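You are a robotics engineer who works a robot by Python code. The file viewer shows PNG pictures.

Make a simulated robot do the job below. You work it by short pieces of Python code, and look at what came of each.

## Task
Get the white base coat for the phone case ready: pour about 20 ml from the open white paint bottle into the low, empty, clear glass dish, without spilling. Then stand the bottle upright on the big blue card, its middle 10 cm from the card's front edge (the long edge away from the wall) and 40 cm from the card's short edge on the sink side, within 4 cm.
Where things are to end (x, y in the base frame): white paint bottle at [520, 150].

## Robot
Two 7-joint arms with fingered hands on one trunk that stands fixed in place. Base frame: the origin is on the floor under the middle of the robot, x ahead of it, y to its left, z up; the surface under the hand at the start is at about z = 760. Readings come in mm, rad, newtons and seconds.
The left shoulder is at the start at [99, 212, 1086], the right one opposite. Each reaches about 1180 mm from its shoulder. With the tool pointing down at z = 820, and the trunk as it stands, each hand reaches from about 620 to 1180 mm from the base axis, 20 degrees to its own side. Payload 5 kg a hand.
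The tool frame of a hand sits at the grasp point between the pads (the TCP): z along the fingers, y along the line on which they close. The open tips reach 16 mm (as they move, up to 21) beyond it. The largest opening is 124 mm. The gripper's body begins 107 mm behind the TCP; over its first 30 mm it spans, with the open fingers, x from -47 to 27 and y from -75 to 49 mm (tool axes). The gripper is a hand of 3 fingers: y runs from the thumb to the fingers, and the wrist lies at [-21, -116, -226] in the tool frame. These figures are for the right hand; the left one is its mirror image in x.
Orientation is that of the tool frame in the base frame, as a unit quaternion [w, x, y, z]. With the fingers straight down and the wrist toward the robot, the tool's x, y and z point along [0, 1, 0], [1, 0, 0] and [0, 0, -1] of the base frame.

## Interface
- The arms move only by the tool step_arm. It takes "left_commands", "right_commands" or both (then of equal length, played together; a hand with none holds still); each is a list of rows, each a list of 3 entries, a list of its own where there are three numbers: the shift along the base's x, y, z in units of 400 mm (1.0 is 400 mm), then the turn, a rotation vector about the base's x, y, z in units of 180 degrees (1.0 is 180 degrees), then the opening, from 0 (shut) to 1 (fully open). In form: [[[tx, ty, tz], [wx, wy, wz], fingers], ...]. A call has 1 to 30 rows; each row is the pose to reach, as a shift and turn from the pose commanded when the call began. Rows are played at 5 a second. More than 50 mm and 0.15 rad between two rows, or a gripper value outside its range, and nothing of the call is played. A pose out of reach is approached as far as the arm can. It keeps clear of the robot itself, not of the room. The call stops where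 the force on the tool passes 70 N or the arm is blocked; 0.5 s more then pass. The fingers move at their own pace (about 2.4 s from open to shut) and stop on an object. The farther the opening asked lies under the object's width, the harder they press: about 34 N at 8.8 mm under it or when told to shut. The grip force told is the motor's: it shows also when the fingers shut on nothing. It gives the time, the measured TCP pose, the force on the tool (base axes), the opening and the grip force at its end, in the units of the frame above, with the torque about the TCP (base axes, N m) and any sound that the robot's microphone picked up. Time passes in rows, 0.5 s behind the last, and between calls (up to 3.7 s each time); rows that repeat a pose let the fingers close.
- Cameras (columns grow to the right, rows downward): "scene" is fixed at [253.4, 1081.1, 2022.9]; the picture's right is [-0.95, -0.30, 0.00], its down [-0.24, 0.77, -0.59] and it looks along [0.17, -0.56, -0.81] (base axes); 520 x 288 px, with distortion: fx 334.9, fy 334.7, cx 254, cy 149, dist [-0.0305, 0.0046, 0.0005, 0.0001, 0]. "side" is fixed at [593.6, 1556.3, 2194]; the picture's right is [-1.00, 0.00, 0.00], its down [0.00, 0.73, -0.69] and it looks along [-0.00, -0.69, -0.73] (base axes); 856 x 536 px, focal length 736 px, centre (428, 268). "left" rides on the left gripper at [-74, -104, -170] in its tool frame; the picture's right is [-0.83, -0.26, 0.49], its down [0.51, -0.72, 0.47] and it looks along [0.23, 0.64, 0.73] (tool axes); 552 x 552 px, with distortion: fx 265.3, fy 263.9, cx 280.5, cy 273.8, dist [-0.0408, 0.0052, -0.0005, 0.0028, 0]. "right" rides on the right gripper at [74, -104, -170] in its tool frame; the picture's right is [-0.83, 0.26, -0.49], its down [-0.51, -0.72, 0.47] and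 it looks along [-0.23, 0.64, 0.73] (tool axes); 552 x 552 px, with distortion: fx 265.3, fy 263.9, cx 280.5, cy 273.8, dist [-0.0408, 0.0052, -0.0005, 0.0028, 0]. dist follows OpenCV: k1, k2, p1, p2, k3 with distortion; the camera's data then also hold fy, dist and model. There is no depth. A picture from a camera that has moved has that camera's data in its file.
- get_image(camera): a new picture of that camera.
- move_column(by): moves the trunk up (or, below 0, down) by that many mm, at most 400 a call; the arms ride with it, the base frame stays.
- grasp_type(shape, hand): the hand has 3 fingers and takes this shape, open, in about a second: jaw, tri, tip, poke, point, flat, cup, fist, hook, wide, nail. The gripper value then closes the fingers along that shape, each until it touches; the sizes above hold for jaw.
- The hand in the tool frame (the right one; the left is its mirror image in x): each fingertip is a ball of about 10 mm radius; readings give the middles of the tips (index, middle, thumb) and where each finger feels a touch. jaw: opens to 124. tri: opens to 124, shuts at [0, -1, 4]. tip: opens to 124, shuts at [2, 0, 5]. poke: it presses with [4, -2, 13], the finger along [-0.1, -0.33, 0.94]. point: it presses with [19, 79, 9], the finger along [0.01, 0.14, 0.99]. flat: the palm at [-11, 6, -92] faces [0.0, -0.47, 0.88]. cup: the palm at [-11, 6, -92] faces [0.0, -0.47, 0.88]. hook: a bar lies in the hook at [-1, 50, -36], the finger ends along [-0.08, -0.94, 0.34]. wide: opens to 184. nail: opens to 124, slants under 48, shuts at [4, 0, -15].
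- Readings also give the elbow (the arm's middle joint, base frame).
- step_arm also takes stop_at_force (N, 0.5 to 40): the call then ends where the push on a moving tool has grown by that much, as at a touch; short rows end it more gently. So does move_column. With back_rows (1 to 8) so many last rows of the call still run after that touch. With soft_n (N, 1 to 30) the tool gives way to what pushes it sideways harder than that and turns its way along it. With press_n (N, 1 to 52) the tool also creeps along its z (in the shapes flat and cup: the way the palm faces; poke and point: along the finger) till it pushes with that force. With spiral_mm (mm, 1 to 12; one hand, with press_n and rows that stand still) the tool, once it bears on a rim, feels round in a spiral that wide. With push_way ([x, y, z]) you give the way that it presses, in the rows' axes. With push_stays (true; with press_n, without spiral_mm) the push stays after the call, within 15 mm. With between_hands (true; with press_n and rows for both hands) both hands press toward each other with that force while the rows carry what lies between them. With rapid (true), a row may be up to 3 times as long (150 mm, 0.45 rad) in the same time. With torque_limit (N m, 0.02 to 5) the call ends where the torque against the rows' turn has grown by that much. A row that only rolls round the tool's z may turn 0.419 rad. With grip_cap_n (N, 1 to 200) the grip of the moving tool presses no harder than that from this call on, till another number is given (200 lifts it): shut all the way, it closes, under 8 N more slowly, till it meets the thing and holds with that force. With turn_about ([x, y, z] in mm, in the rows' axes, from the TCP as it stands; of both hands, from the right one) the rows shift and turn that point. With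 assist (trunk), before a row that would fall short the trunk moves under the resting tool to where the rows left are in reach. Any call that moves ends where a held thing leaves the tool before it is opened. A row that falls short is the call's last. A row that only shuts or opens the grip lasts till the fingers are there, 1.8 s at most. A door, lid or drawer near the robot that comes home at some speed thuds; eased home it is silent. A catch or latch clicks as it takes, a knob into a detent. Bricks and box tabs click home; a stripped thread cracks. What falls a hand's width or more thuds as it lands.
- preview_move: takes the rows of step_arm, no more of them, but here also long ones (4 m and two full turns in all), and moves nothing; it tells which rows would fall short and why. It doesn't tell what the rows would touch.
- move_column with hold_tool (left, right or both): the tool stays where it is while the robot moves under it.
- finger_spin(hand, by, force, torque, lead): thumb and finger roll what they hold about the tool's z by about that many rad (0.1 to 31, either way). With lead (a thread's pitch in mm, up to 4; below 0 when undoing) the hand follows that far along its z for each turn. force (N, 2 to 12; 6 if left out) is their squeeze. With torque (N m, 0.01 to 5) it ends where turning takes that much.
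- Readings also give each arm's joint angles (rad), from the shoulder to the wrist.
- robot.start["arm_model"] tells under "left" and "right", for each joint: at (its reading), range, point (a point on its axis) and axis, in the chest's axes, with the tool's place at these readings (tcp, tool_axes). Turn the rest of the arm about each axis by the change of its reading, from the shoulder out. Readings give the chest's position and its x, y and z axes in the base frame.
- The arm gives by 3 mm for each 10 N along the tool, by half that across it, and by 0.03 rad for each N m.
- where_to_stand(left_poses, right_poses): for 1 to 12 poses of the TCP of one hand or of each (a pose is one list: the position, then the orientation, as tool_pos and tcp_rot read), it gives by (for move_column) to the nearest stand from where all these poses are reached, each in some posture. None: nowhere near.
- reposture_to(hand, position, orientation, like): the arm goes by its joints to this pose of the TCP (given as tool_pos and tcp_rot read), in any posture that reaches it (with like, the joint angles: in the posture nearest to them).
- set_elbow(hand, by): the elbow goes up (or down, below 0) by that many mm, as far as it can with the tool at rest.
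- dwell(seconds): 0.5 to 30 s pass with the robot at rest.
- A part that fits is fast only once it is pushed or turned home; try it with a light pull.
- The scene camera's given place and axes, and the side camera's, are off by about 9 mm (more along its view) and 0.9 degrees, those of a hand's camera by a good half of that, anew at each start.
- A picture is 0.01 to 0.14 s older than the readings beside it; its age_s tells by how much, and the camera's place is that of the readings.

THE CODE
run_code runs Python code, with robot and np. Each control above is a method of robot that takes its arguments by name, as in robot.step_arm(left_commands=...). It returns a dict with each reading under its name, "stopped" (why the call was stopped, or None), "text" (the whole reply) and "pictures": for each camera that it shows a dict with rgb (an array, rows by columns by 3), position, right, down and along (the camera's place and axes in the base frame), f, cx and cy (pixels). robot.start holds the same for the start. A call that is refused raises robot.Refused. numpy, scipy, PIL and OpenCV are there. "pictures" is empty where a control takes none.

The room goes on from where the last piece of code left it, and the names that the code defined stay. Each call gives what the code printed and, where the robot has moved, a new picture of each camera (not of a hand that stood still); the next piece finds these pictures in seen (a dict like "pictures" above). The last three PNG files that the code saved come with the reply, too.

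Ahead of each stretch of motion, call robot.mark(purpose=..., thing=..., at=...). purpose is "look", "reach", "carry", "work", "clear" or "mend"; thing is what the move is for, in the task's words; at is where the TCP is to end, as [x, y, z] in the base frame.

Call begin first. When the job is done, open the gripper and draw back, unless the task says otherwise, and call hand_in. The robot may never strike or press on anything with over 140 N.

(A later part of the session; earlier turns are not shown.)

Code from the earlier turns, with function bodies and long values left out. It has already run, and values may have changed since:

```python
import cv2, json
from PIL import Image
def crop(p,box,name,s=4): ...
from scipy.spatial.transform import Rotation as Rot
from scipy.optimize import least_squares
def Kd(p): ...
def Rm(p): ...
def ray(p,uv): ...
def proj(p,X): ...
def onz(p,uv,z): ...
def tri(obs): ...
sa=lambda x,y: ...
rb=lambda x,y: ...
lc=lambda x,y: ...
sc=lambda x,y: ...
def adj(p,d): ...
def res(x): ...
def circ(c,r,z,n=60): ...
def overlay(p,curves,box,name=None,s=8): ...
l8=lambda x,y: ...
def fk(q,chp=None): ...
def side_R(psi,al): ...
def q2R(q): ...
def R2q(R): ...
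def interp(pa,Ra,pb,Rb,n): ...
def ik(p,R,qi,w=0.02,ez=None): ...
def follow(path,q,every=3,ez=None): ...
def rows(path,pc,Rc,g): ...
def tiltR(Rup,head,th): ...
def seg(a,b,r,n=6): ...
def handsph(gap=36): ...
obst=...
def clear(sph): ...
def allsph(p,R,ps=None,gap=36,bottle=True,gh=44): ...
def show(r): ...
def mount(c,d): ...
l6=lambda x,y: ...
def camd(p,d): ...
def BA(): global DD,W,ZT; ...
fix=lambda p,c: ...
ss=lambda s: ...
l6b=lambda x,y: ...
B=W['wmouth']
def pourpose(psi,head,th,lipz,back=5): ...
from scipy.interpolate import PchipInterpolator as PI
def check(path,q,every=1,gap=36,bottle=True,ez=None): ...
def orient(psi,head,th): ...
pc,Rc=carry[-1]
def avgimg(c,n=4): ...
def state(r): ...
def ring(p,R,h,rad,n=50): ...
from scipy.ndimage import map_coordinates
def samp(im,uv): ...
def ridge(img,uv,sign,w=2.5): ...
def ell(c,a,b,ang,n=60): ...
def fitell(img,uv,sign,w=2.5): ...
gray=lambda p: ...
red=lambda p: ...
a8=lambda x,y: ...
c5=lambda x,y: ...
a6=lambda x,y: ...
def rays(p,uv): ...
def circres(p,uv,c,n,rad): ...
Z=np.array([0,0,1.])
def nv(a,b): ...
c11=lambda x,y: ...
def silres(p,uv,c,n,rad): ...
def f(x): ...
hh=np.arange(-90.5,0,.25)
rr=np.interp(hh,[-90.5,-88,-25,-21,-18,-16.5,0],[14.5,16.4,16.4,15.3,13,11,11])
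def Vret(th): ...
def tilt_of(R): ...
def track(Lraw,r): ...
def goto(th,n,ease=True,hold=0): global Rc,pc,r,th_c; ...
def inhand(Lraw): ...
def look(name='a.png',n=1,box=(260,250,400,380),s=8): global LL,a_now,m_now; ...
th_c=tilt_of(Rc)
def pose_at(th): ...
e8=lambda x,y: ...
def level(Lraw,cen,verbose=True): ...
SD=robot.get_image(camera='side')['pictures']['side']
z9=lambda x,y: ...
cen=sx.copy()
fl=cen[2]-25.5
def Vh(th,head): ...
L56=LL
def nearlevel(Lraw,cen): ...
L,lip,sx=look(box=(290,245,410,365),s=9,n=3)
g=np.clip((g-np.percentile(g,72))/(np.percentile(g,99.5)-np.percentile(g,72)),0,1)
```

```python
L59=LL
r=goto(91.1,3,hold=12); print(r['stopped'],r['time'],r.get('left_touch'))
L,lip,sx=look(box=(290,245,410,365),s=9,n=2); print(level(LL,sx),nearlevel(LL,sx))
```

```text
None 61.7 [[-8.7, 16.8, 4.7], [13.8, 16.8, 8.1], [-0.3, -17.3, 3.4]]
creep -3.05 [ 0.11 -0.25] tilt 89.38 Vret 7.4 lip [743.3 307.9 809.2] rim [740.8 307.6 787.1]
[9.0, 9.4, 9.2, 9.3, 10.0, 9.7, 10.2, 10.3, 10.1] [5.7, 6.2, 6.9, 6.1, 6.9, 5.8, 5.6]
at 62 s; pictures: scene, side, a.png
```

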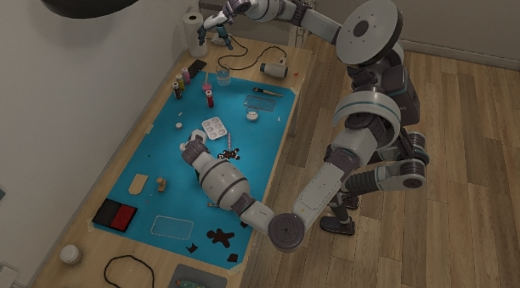

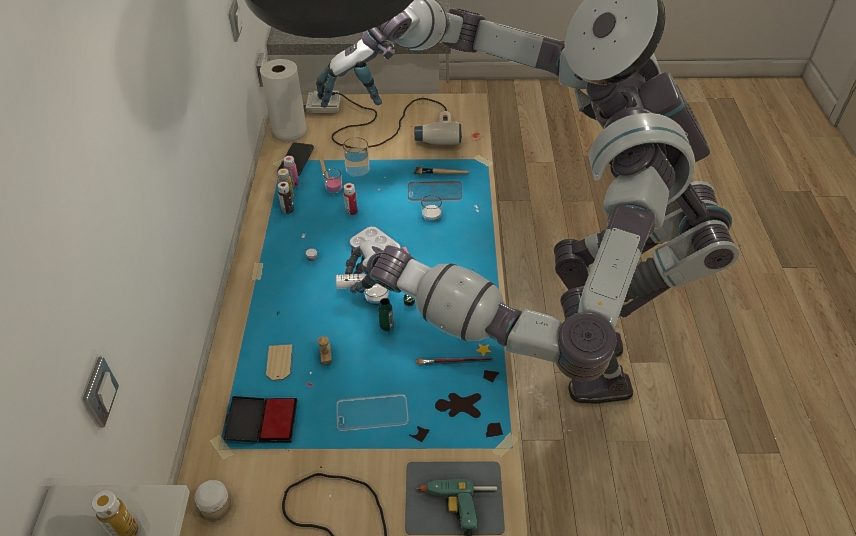

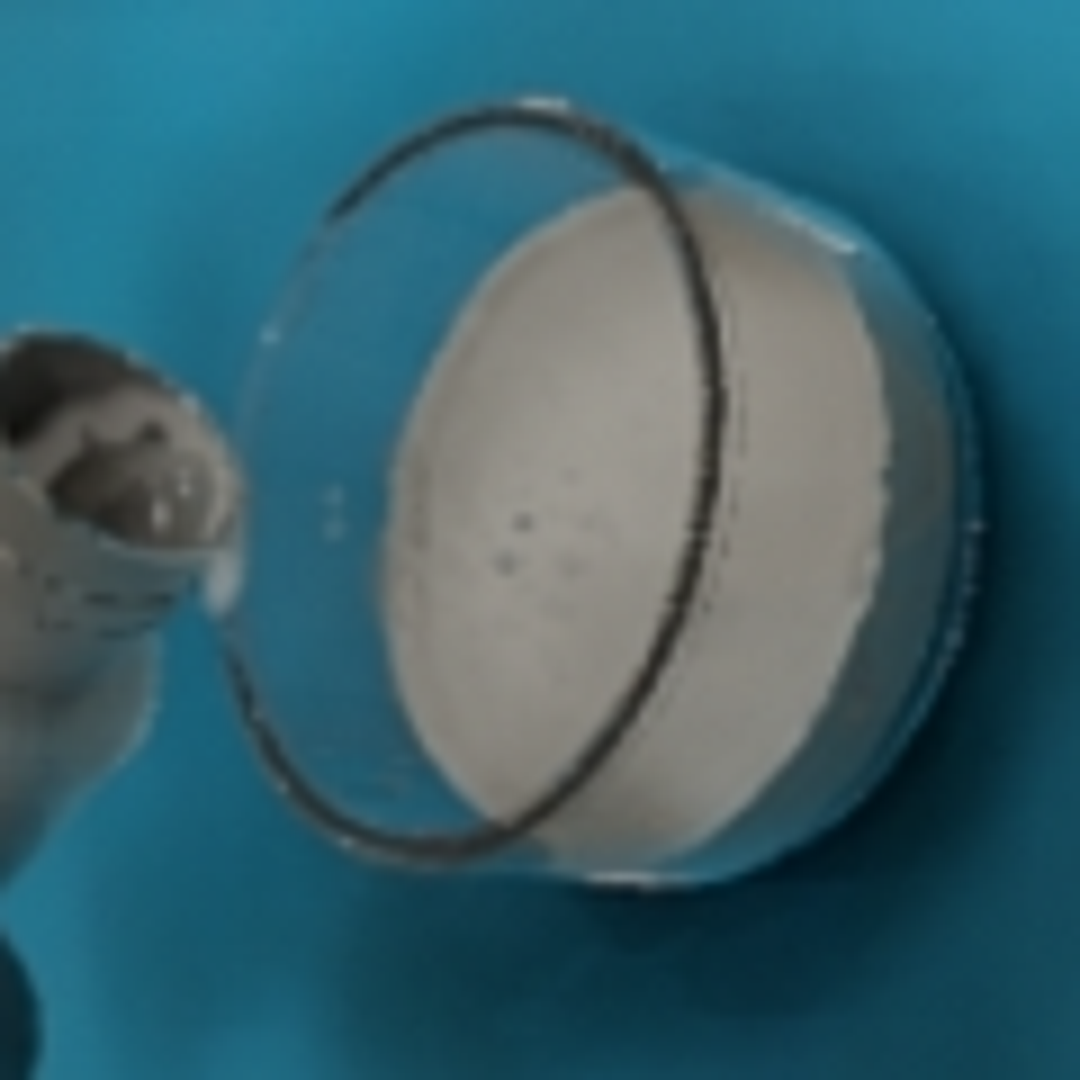

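```python
L62=LL
L,lip,sx=look(box=(290,245,410,365),s=9,n=3); print(level(LL,sx),nearlevel(LL,sx))
g=LL['rgb'][250:350,305:405].astype(float)[...,0]; g=np.clip((g-np.percentile(g,68))/(np.percentile(g,99.5)-np.percentile(g,68)),0,1)
Image.fromarray((cv2.resize(g,None,fx=10,fy=10,interpolation=cv2.INTER_CUBIC).clip(0,1)*255).astype(np.uint8)).save('c.png')
overlay(L,[circ(sx,29,sx[2]-25.5),circ(sx,29.5,sx[2]-25.5+7.4),circ(sx,31,sx[2])],(305,250,405,350),'b.png',11)
```

```text
creep -3.15 [ 0.01 -0.2 ] tilt 89.27 Vret 7.6 lip [743.4 307.8 809.3] rim [739.6 308.6 788.9]
[8.4, 8.8, 8.9, 8.7, 9.1, 9.6, 9.6, 9.8, 9.4] [5.8, 6.0, 6.8, 6.7, 6.7, 6.7, 5.6]
at 65 s; pictures: a.png, c.png, b.png
```

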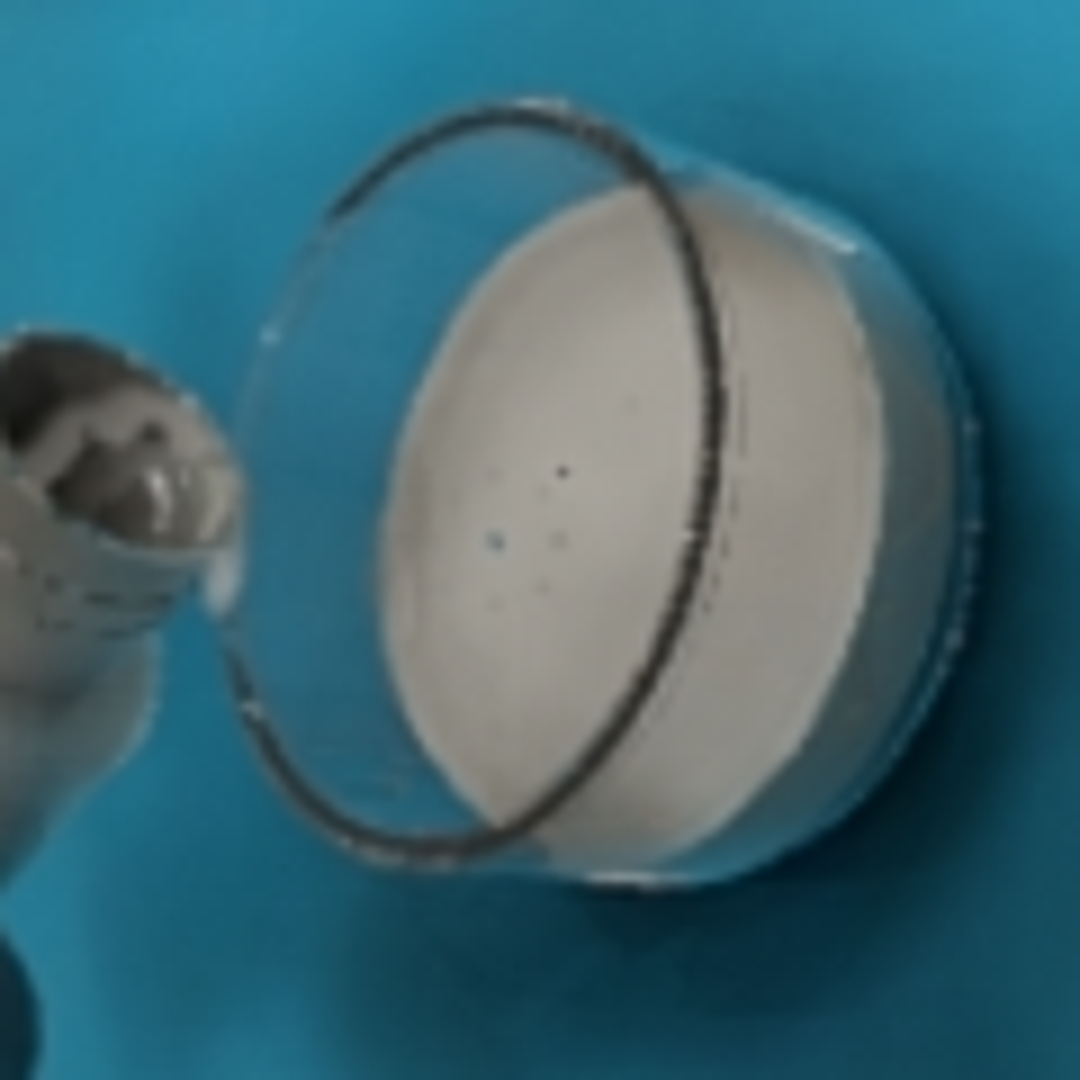

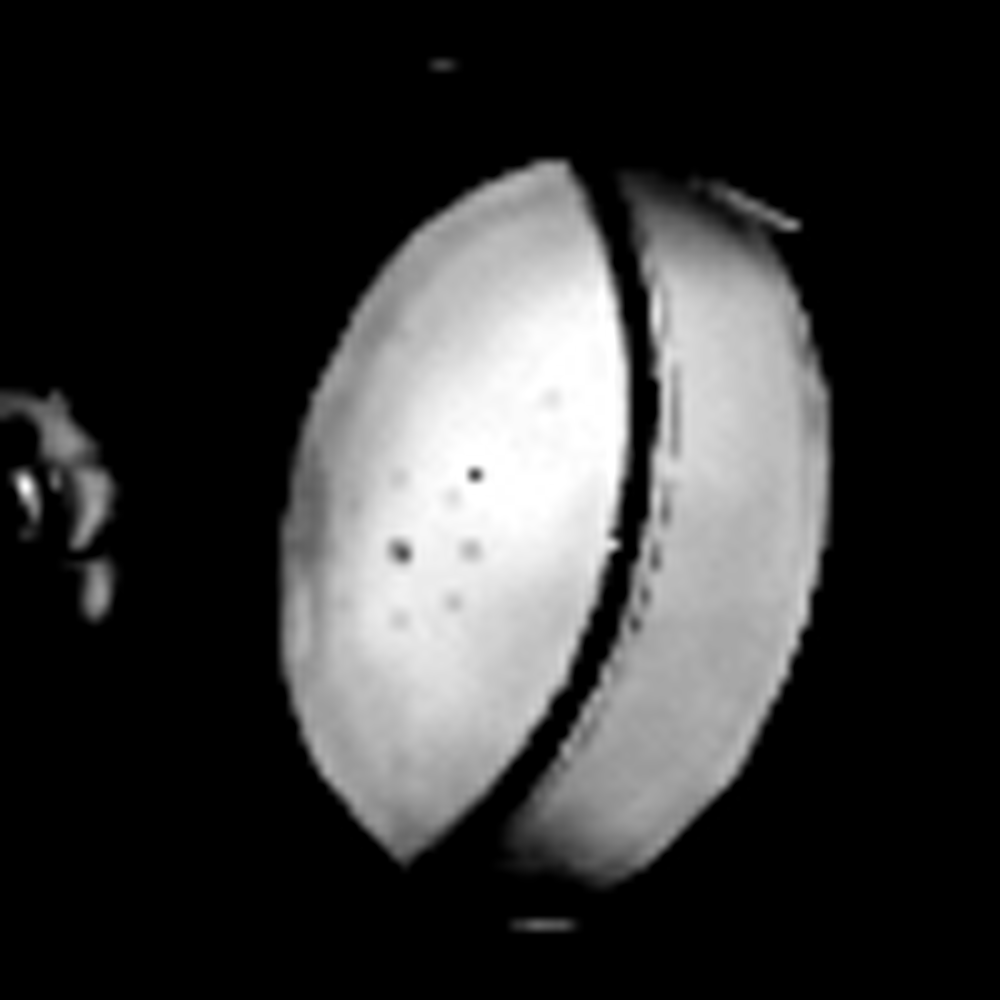

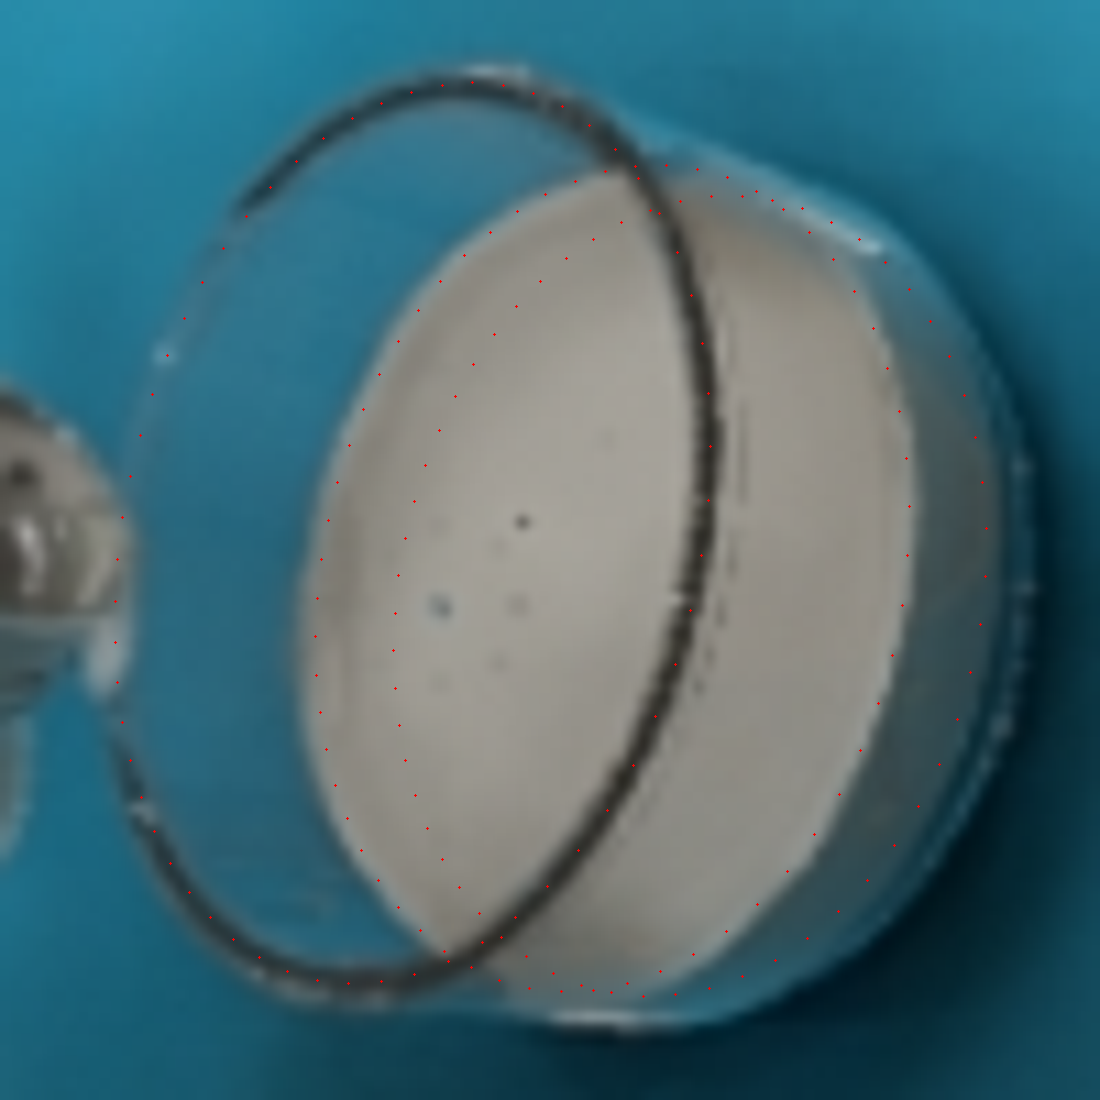

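```python
L65=LL
r=goto(92.9,4,hold=10); print(r['stopped'],r['time'],r.get('left_touch'))
L,lip,sx=look(box=(290,245,410,365),s=9,n=2); print(level(LL,sx),nearlevel(LL,sx))
```

```text
None 68.3 [[-7.9, 15.9, 3.8], [13.9, 16.3, 8.4], [0.4, -17.0, 4.2]]
creep -3.46 [ 0.59 -0.62] tilt 90.86 Vret 5.0 lip [741.9 307.4 808.8] rim [737.8 309.9 790.7]
[7.3, 7.1, 7.4, 7.5, 7.3, 7.9, 8.4, 8.3, 7.1] [5.9, 6.4, 7.0, 6.8, 6.6, 6.9, 6.3]
at 68 s; pictures: scene, side, a.png
```

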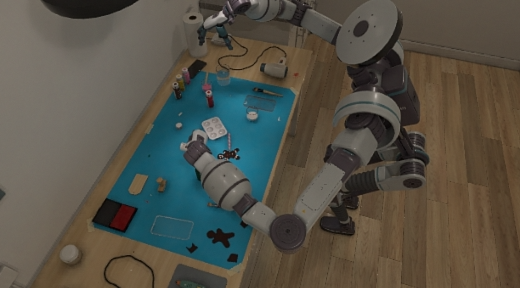

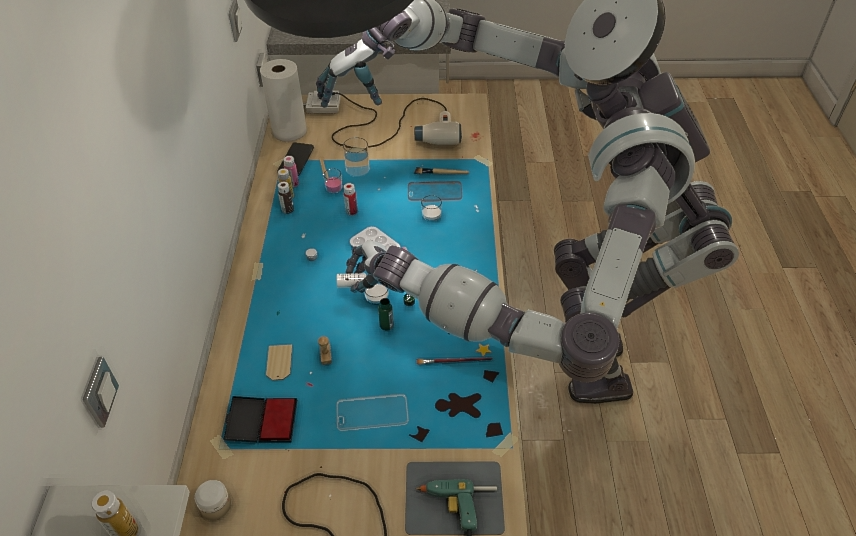

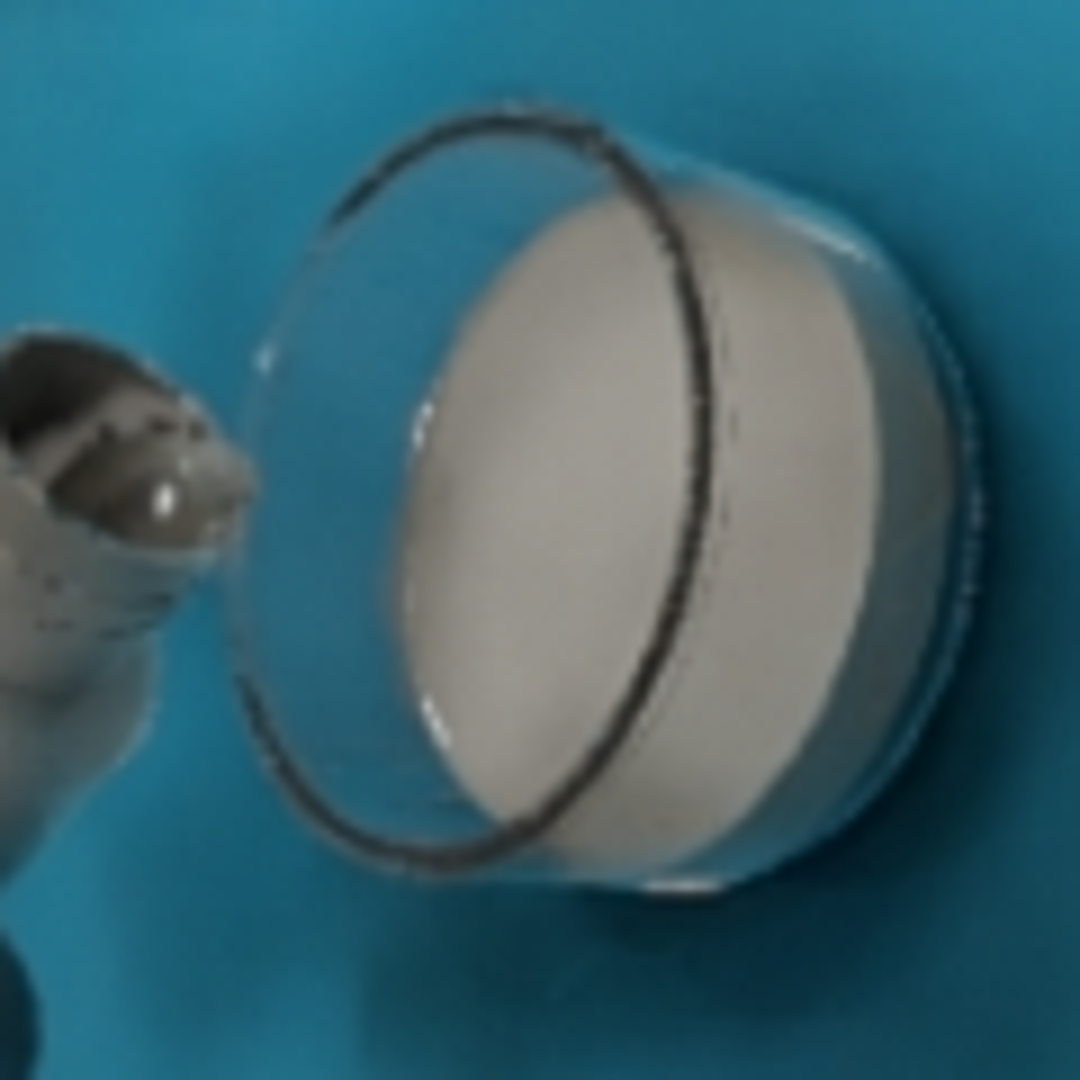

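```python
L68=LL
def rimfit(Lraw,c0,RR=31):
    L=fix(Lraw,'left'); g=gray(Lraw); c=np.array(c0,float)
    for it in range(3):
        uv=proj(L,circ(c,RR,c[2],121))[:-1]
        t=np.roll(uv,-1,0)-np.roll(uv,1,0); n=np.c_[t[:,1],-t[:,0]]; n/=np.linalg.norm(n,axis=1)[:,None]
        s=np.linspace(-3,3,61); f=lambda o:samp(g,uv[:,None]+n[:,None]*(s+o)[None,:,None])
        v=np.minimum(f(-2.2),f(2.2))-f(0); v2=(f(-2.2)+f(2.2))/2-f(0); i=v2.argmax(1); st=v[np.arange(len(i)),i]
        p=(uv+n*s[i][:,None])[st>12]
        c=least_squares(lambda x:circres(L,p,x,Z,RR),c,loss='soft_l1',f_scale=.2).x
    return c,len(p)
for nm,Lx in (('56',L56),('65',L65),('68',L68)):
    c,n=rimfit(Lx,[739.5,308.5,788.5]); print(nm,c.round(1),n,level(Lx,c),nearlevel(Lx,c))
L,lip,sx=look(box=(290,245,410,365),s=9,n=3); c,n=rimfit(LL,[739.5,308.5,788.5]); print(c.round(1),level(LL,c),nearlevel(LL,c))
overlay(L,[circ(c,29,c[2]-25.5),circ(c,29.5,c[2]-25.5+7.4),circ(c,31,c[2])],(305,250,405,350),'b.png',11)
```

```text
56 [738.8 309.5 789.7] 93 [7.2, 7.6, 7.9, 8.3, 8.6, 8.6, 8.6, 8.5, 8.3] [4.8, 5.3, 5.5, 5.4, 4.8, 3.9, 2.8]
65 [739.7 308.7 789. ] 92 [8.4, 8.7, 8.8, 8.6, 8.9, 9.4, 9.4, 9.6, 9.1] [5.8, 5.8, 6.7, 6.5, 6.5, 6.4, 5.3]
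68 [739.8 308.  788. ] 92 [8.2, 8.0, 8.2, 8.3, 8.0, 8.6, 9.2, 9.2, 8.2] [5.7, 6.3, 6.8, 6.7, 6.5, 6.2, 5.5]
creep -3.38 [ 0.53 -0.54] tilt 90.94 Vret 4.8 lip [742.  307.3 808.8] rim [737.8 309.9 790.7]
[739.9 308.  787.9] [8.2, 8.0, 8.2, 8.3, 8.1, 8.6, 9.2, 9.1, 8.2] [5.7, 6.3, 6.9, 6.7, 6.5, 6.3, 5.5]
at 68 s; pictures: a.png, b.png
```

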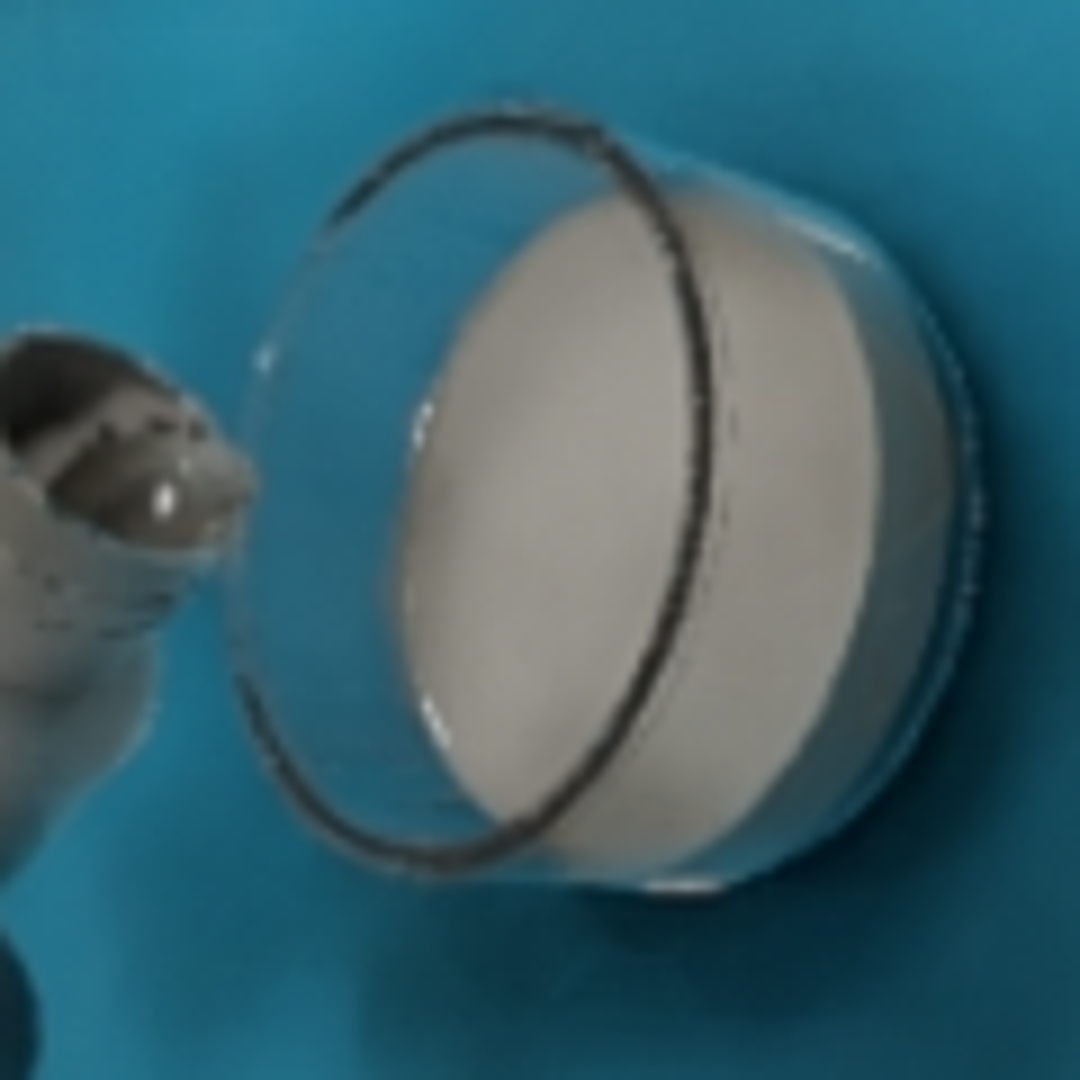

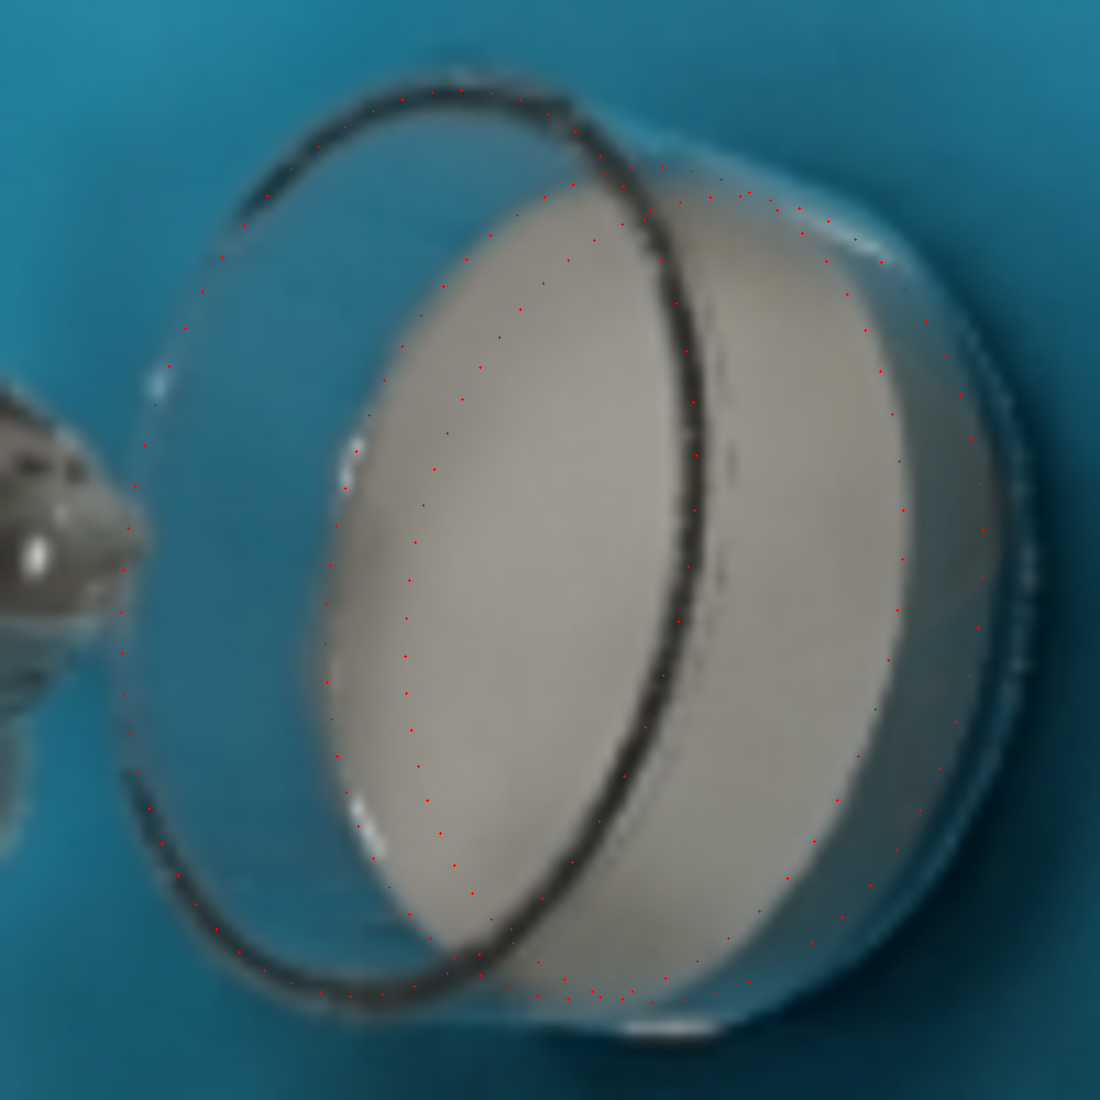

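```python
qn=np.array(r['left_joint angles']); print(qn,r['left_elbow'])
def pose_back(th):
    p,R=pose_at(th); return p+[0,0,np.interp(th,[30,45,75,95],[18,8,2,0])],R
n=14; s=ss(np.arange(1,n+1)/n); path=[pose_back(th_c+(40-th_c)*k) for k in s]
q=check(path,qn,2,30)
r=robot.step_arm(left_commands=rows(path,pc,Rc,.2)); pc,Rc=path[-1]; th_c=40; show(r)
L,lip,sx=look(box=(260,270,400,410),s=8,n=2); c,n=rimfit(LL,sx); print(c.round(1),level(LL,c),nearlevel(LL,c))
```

```text
[ 1.555  1.187 -0.937  1.815  1.822 -0.784 -1.318] [275.8, 645.3, 982.3]
0 [787. 310. 825.] 92 [ 1.56  1.18 -0.94  1.81  1.83 -0.79 -1.31] 0 [278. 644. 980.] {'dish': 16, 'green': 27, 'table': 43}
2 [788. 311. 822.] 87 [ 1.58  1.16 -0.93  1.75  1.89 -0.87 -1.3 ] 0 [290. 638. 976.] {'dish': 16, 'green': 29, 'table': 39}
4 [789. 314. 818.] 77 [ 1.59  1.11 -0.92  1.64  2.02 -0.98 -1.28] 0 [306. 628. 968.] {'dish': 14, 'green': 29, 'table': 29}
6 [789. 313. 819.] 66 [ 1.66  1.05 -0.96  1.53  2.05 -1.14 -1.17] 0 [336. 613. 969.] {'dish': 18, 'table': 24, 'green': 38}
8 [788. 313. 826.] 55 [ 1.73  0.99 -1.    1.42  2.08 -1.3  -1.06] 0 [365. 595. 972.] {'dish': 22, 'table': 25, 'green': 46}
10 [785. 313. 834.] 46 [ 1.77  0.94 -1.02  1.32  2.12 -1.42 -0.98] 0 [388. 579. 976.] {'dish': 24, 'table': 28, 'green': 50}
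12 [783. 313. 841.] 41 [ 1.8   0.91 -1.04  1.26  2.15 -1.5  -0.92] 0 [401. 570. 979.] {'dish': 25, 'table': 33, 'green': 53}
13 [782. 313. 843.] 40 [ 1.8   0.9  -1.04  1.25  2.15 -1.51 -0.92] 0 [402. 568. 979.] {'dish': 25, 'table': 34, 'green': 53}
stopped None
time 71.4
left_tool_pos [782.5, 313.9, 841.0]
left_tcp_rot [0.115, 0.974, 0.118, -0.158]
left_wrist_force [0.2, -0.1, -0.6]
left_finger_gap 27.8
left_grip_force 11.6
left_fingertips [[-9.1, 23.1, 4.8], [15.3, 22.7, 5.0], [0.3, -24.2, 3.0]]
left_joint angles [1.81, 0.904, -1.052, 1.251, 2.157, -1.499, -0.923]
left_elbow [399.6, 567.2, 982.1]
chest position [82.5, 1.0, 1099.0]
creep -1.18 [-0.04 -0.11] tilt 40.73 Vret 63.5 lip [743.4 311.1 865. ] rim [738.5 306.5 787.8]
[738.6 306.6 788.1] [8.0, 8.3, 8.4, 8.6, 8.3, 8.4, 8.8, 8.5, 8.8] [1.7, 4.4, 4.9, 5.3, 5.3, 4.0, 2.8]
at 72 s; pictures: scene, left, side, a.png
```

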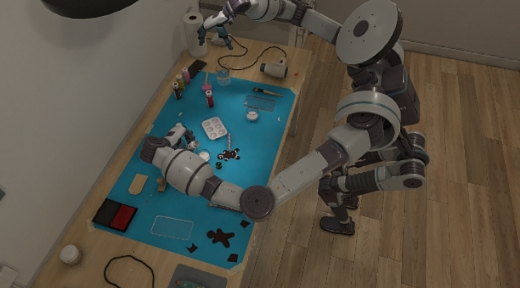

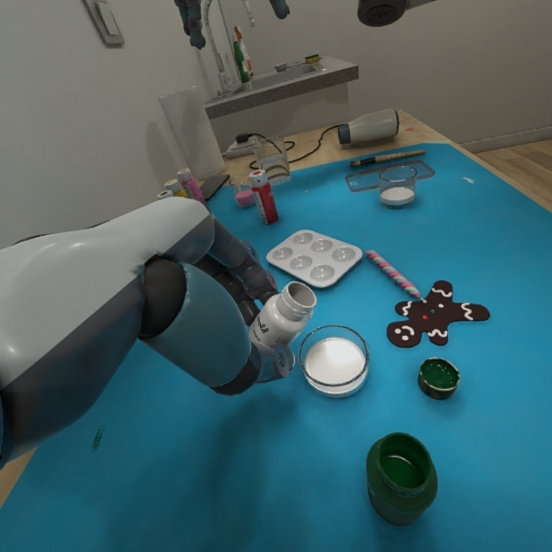

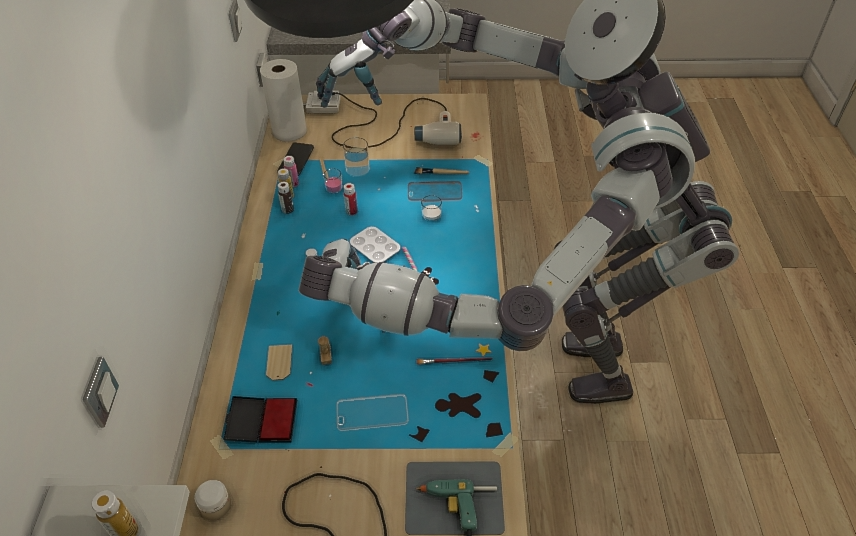

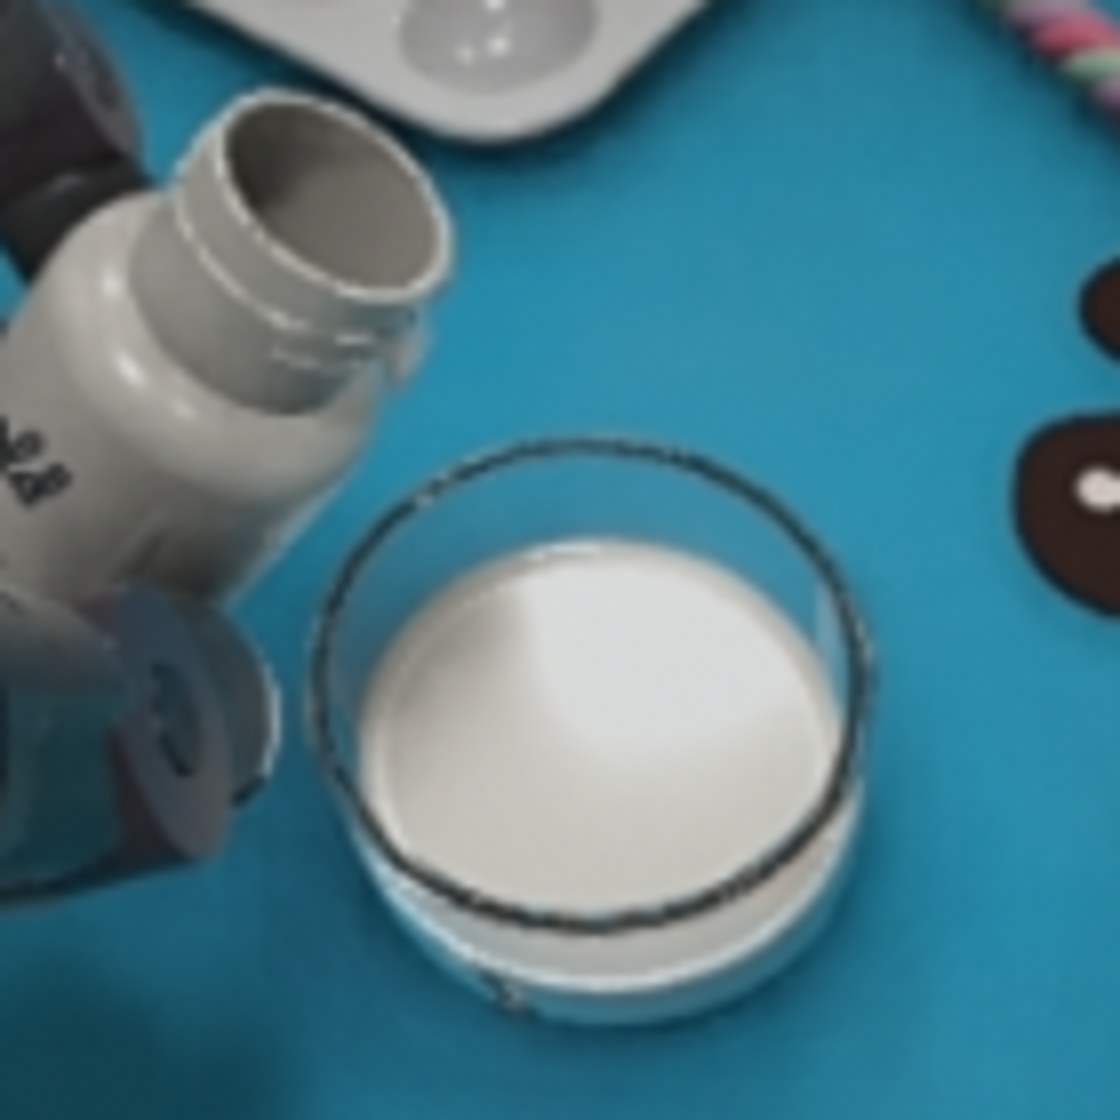

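```python
a_t,m_t=a_now.copy(),m_now.copy(); qn=np.array(r['left_joint angles'])
def upright(psi):
    y=np.array([0,1.,0]); y=y-a_t*(y@a_t); y/=np.linalg.norm(y); Tt=np.c_[np.cross(y,a_t),y,a_t]
    yw=np.array([-np.sin(np.radians(psi)),np.cos(np.radians(psi)),0]); return np.c_[np.cross(yw,Z),yw,Z]@Tt.T
PSI=-110; Rf=upright(PSI); LB=B[2]-ZT; print(LB,ZT)
def placepose(R,dz): return np.array([520,150,ZT+dz])-R@(m_t-a_t*LB)
pf=placepose(Rf,12); print(pf)
N=22; u=np.arange(1,N+1)/N
pos=PI([-.1,0,.25,.5,.78,1,1.1],[pc,pc,[765,285,892],[660,210,900],[542,158,858],pf,pf])(u)
rv=Rot.from_matrix(Rf@Rc.T).as_rotvec()
carry2=[(p,Rot.from_rotvec(rv*ss(min(1,k/.8))).as_matrix()@Rc) for p,k in zip(pos,u)]
obst['pen']=(650,215,45,772)
q=check(carry2,qn,1,30)
print(robot.preview_move(left_commands=rows(carry2,pc,Rc,.2))['text'])
```

```text
91.78212639032972 759.7789755784063
[520.92274446 152.44575786 819.7938011 ]
0 [782. 311. 846.] 40 [ 1.81  0.91 -1.05  1.26  2.16 -1.5  -0.9 ] 0 [402. 570. 982.] {'dish': 27, 'table': 38, 'green': 55}
1 [780. 308. 856.] 39 [ 1.82  0.91 -1.05  1.27  2.17 -1.49 -0.87] 0 [400. 572. 984.] {'dish': 32, 'table': 47, 'green': 58}
2 [777. 302. 869.] 38 [ 1.82  0.92 -1.04  1.29  2.19 -1.48 -0.81] 0 [397. 575. 987.] {'dish': 40, 'table': 59, 'green': 64}
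3 [772. 296. 881.] 35 [ 1.82  0.94 -1.04  1.32  2.21 -1.45 -0.74] 0 [392. 579. 989.] {'dish': 49, 'green': 70, 'table': 71}
4 [768. 289. 890.] 33 [ 1.82  0.96 -1.03  1.35  2.23 -1.41 -0.66] 0 [386. 585. 990.] {'dish': 55, 'green': 75, 'table': 79}
5 [761. 281. 893.] 30 [ 1.8   0.98 -1.03  1.39  2.25 -1.36 -0.59] 0 [376. 592. 989.] {'dish': 56, 'green': 77, 'table': 81}
6 [747. 269. 895.] 27 [ 1.77  1.02 -1.03  1.47  2.27 -1.29 -0.5 ] 0 [360. 602. 988.] {'dish': 57, 'green': 80, 'pal': 81}
7 [727. 254. 897.] 23 [ 1.74  1.06 -1.04  1.56  2.29 -1.2  -0.4 ] 0 [340. 615. 989.] {'dish': 60, 'pal': 75, 'table': 83}
8 [705. 238. 899.] 20 [ 1.71  1.12 -1.04  1.67  2.31 -1.1  -0.3 ] 0 [318. 628. 991.] {'dish': 67, 'pal': 72, 'pen': 78}
9 [681. 222. 900.] 17 [ 1.69  1.17 -1.05  1.77  2.32 -1.   -0.2 ] 0 [295. 641. 996.] {'pal': 72, 'pen': 74, 'dish': 81}
10 [660. 210. 900.] 13 [ 1.66  1.22 -1.06  1.86  2.32 -0.91 -0.11] 0 [ 274.  651. 1003.] {'pal': 73, 'pen': 74, 'table': 84}
11 [639. 199. 898.] 10 [ 1.64  1.27 -1.08  1.94  2.32 -0.81 -0.03] 0 [ 254.  660. 1010.] {'pen': 72, 'pal': 75, 'table': 82}
12 [616. 188. 893.] 7 [ 1.61  1.32 -1.1   2.03  2.31 -0.72  0.04] 0 [ 233.  667. 1017.] {'pen': 66, 'table': 76, 'pal': 80}
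13 [593. 178. 885.] 5 [ 1.59  1.36 -1.12  2.11  2.3  -0.63  0.1 ] 0 [ 215.  673. 1025.] {'pen': 61, 'table': 68, 'pal': 87}
14 [572. 169. 877.] 2 [ 1.56  1.4  -1.14  2.17  2.28 -0.55  0.14] 0 [ 199.  678. 1031.] {'table': 60, 'pen': 62, 'pal': 98}
15 [555. 162. 868.] 1 [ 1.54  1.43 -1.17  2.22  2.27 -0.49  0.17] 0 [ 188.  681. 1036.] {'table': 51, 'pen': 68, 'wglass': 95}
16 [543. 158. 859.] 0 [ 1.52  1.44 -1.18  2.25  2.26 -0.45  0.18] 0 [ 181.  682. 1038.] {'table': 42, 'pen': 72, 'wglass': 93}
17 [536. 156. 851.] 0 [ 1.51  1.45 -1.19  2.26  2.26 -0.43  0.17] 0 [ 179.  682. 1038.] {'table': 34, 'pen': 73, 'wglass': 89}
18 [530. 155. 840.] 0 [ 1.49  1.45 -1.2   2.27  2.26 -0.41  0.14] 0 [ 177.  683. 1037.] {'table': 23, 'pen': 67, 'wglass': 85}
19 [525. 154. 830.] 0 [ 1.47  1.45 -1.21  2.27  2.27 -0.39  0.11] 0 [ 176.  683. 1035.] {'table': 13, 'pen': 59, 'wglass': 82}
20 [522. 153. 823.] 0 [ 1.46  1.45 -1.22  2.27  2.27 -0.38  0.09] 0 [ 176.  683. 1033.] {'table': 6, 'pen': 53, 'wglass': 80}
21 [521. 152. 820.] 0 [ 1.45  1.45 -1.22  2.27  2.27 -0.38  0.08] 0 [ 175.  682. 1033.] {'table': 3, 'pen': 51, 'wglass': 80}
every row is in reach
left fingertips at the last pose, as now bent (base frame): [[540.0, 136.0, 825.0], [543.0, 148.0, 804.0], [497.0, 159.0, 818.0]]
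at 76 s; pictures: scene, side
```

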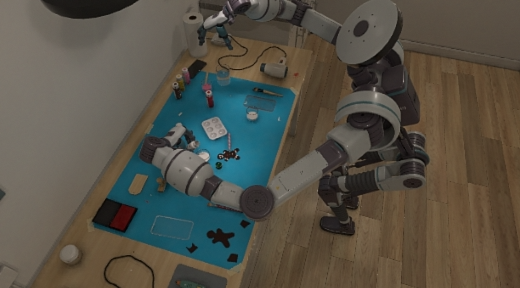

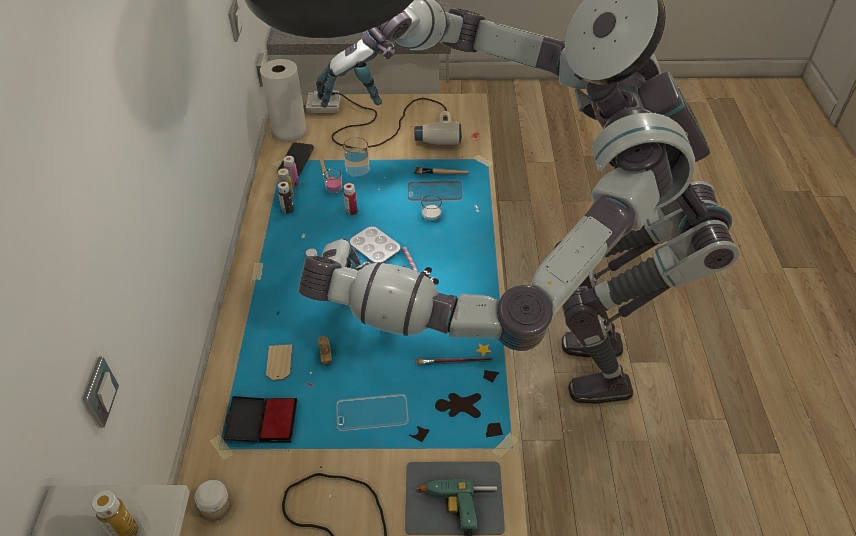

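```python
robot.mark(purpose='carry',thing='white paint bottle',at=placepose(Rf,0).tolist())
r=robot.step_arm(left_commands=rows(carry2,pc,Rc,.2)); pc,Rc=carry2[-1]; show(r); print(r.get('left_touch'))
LL=avgimg('left',2); (m_now,a_now),d,e=inhand(LL); p,R=state(r)
print(d,e,'axis',R@a_now,'bottom',R@(m_now-a_now*LB)+p)
crop(LL,(220,250,380,420),'a.png',6)
crop(robot.get_image(camera='side')['pictures']['side'],(330,200,520,340),'b.png',6)
```

```text
stopped None
time 80.6
left_tool_pos [520.7, 151.9, 818.4]
left_tcp_rot [0.283, 0.712, 0.496, -0.408]
left_wrist_force [0.6, -0.5, -0.5]
left_finger_gap 27.8
left_grip_force 11.2
left_fingertips [[-9.1, 23.1, 4.8], [15.3, 22.7, 5.0], [0.3, -24.2, 3.0]]
left_joint angles [1.403, 1.443, -1.164, 2.269, 2.265, -0.389, 0.091]
left_elbow [173.2, 682.3, 1026.8]
chest position [83.4, 0.9, 1097.4]
[[-8.9, 15.4, 4.3], [13.0, 16.9, 7.7], [0.0, -16.5, 3.9]]
-2.117690395366424 [ 0.67585465 -0.16270151] axis [0.00872682 0.01619085 0.99983084] bottom [519.2923115  148.70120315 771.1163025 ]
at 81 s; pictures: scene, left, side, a.png, b.png
```

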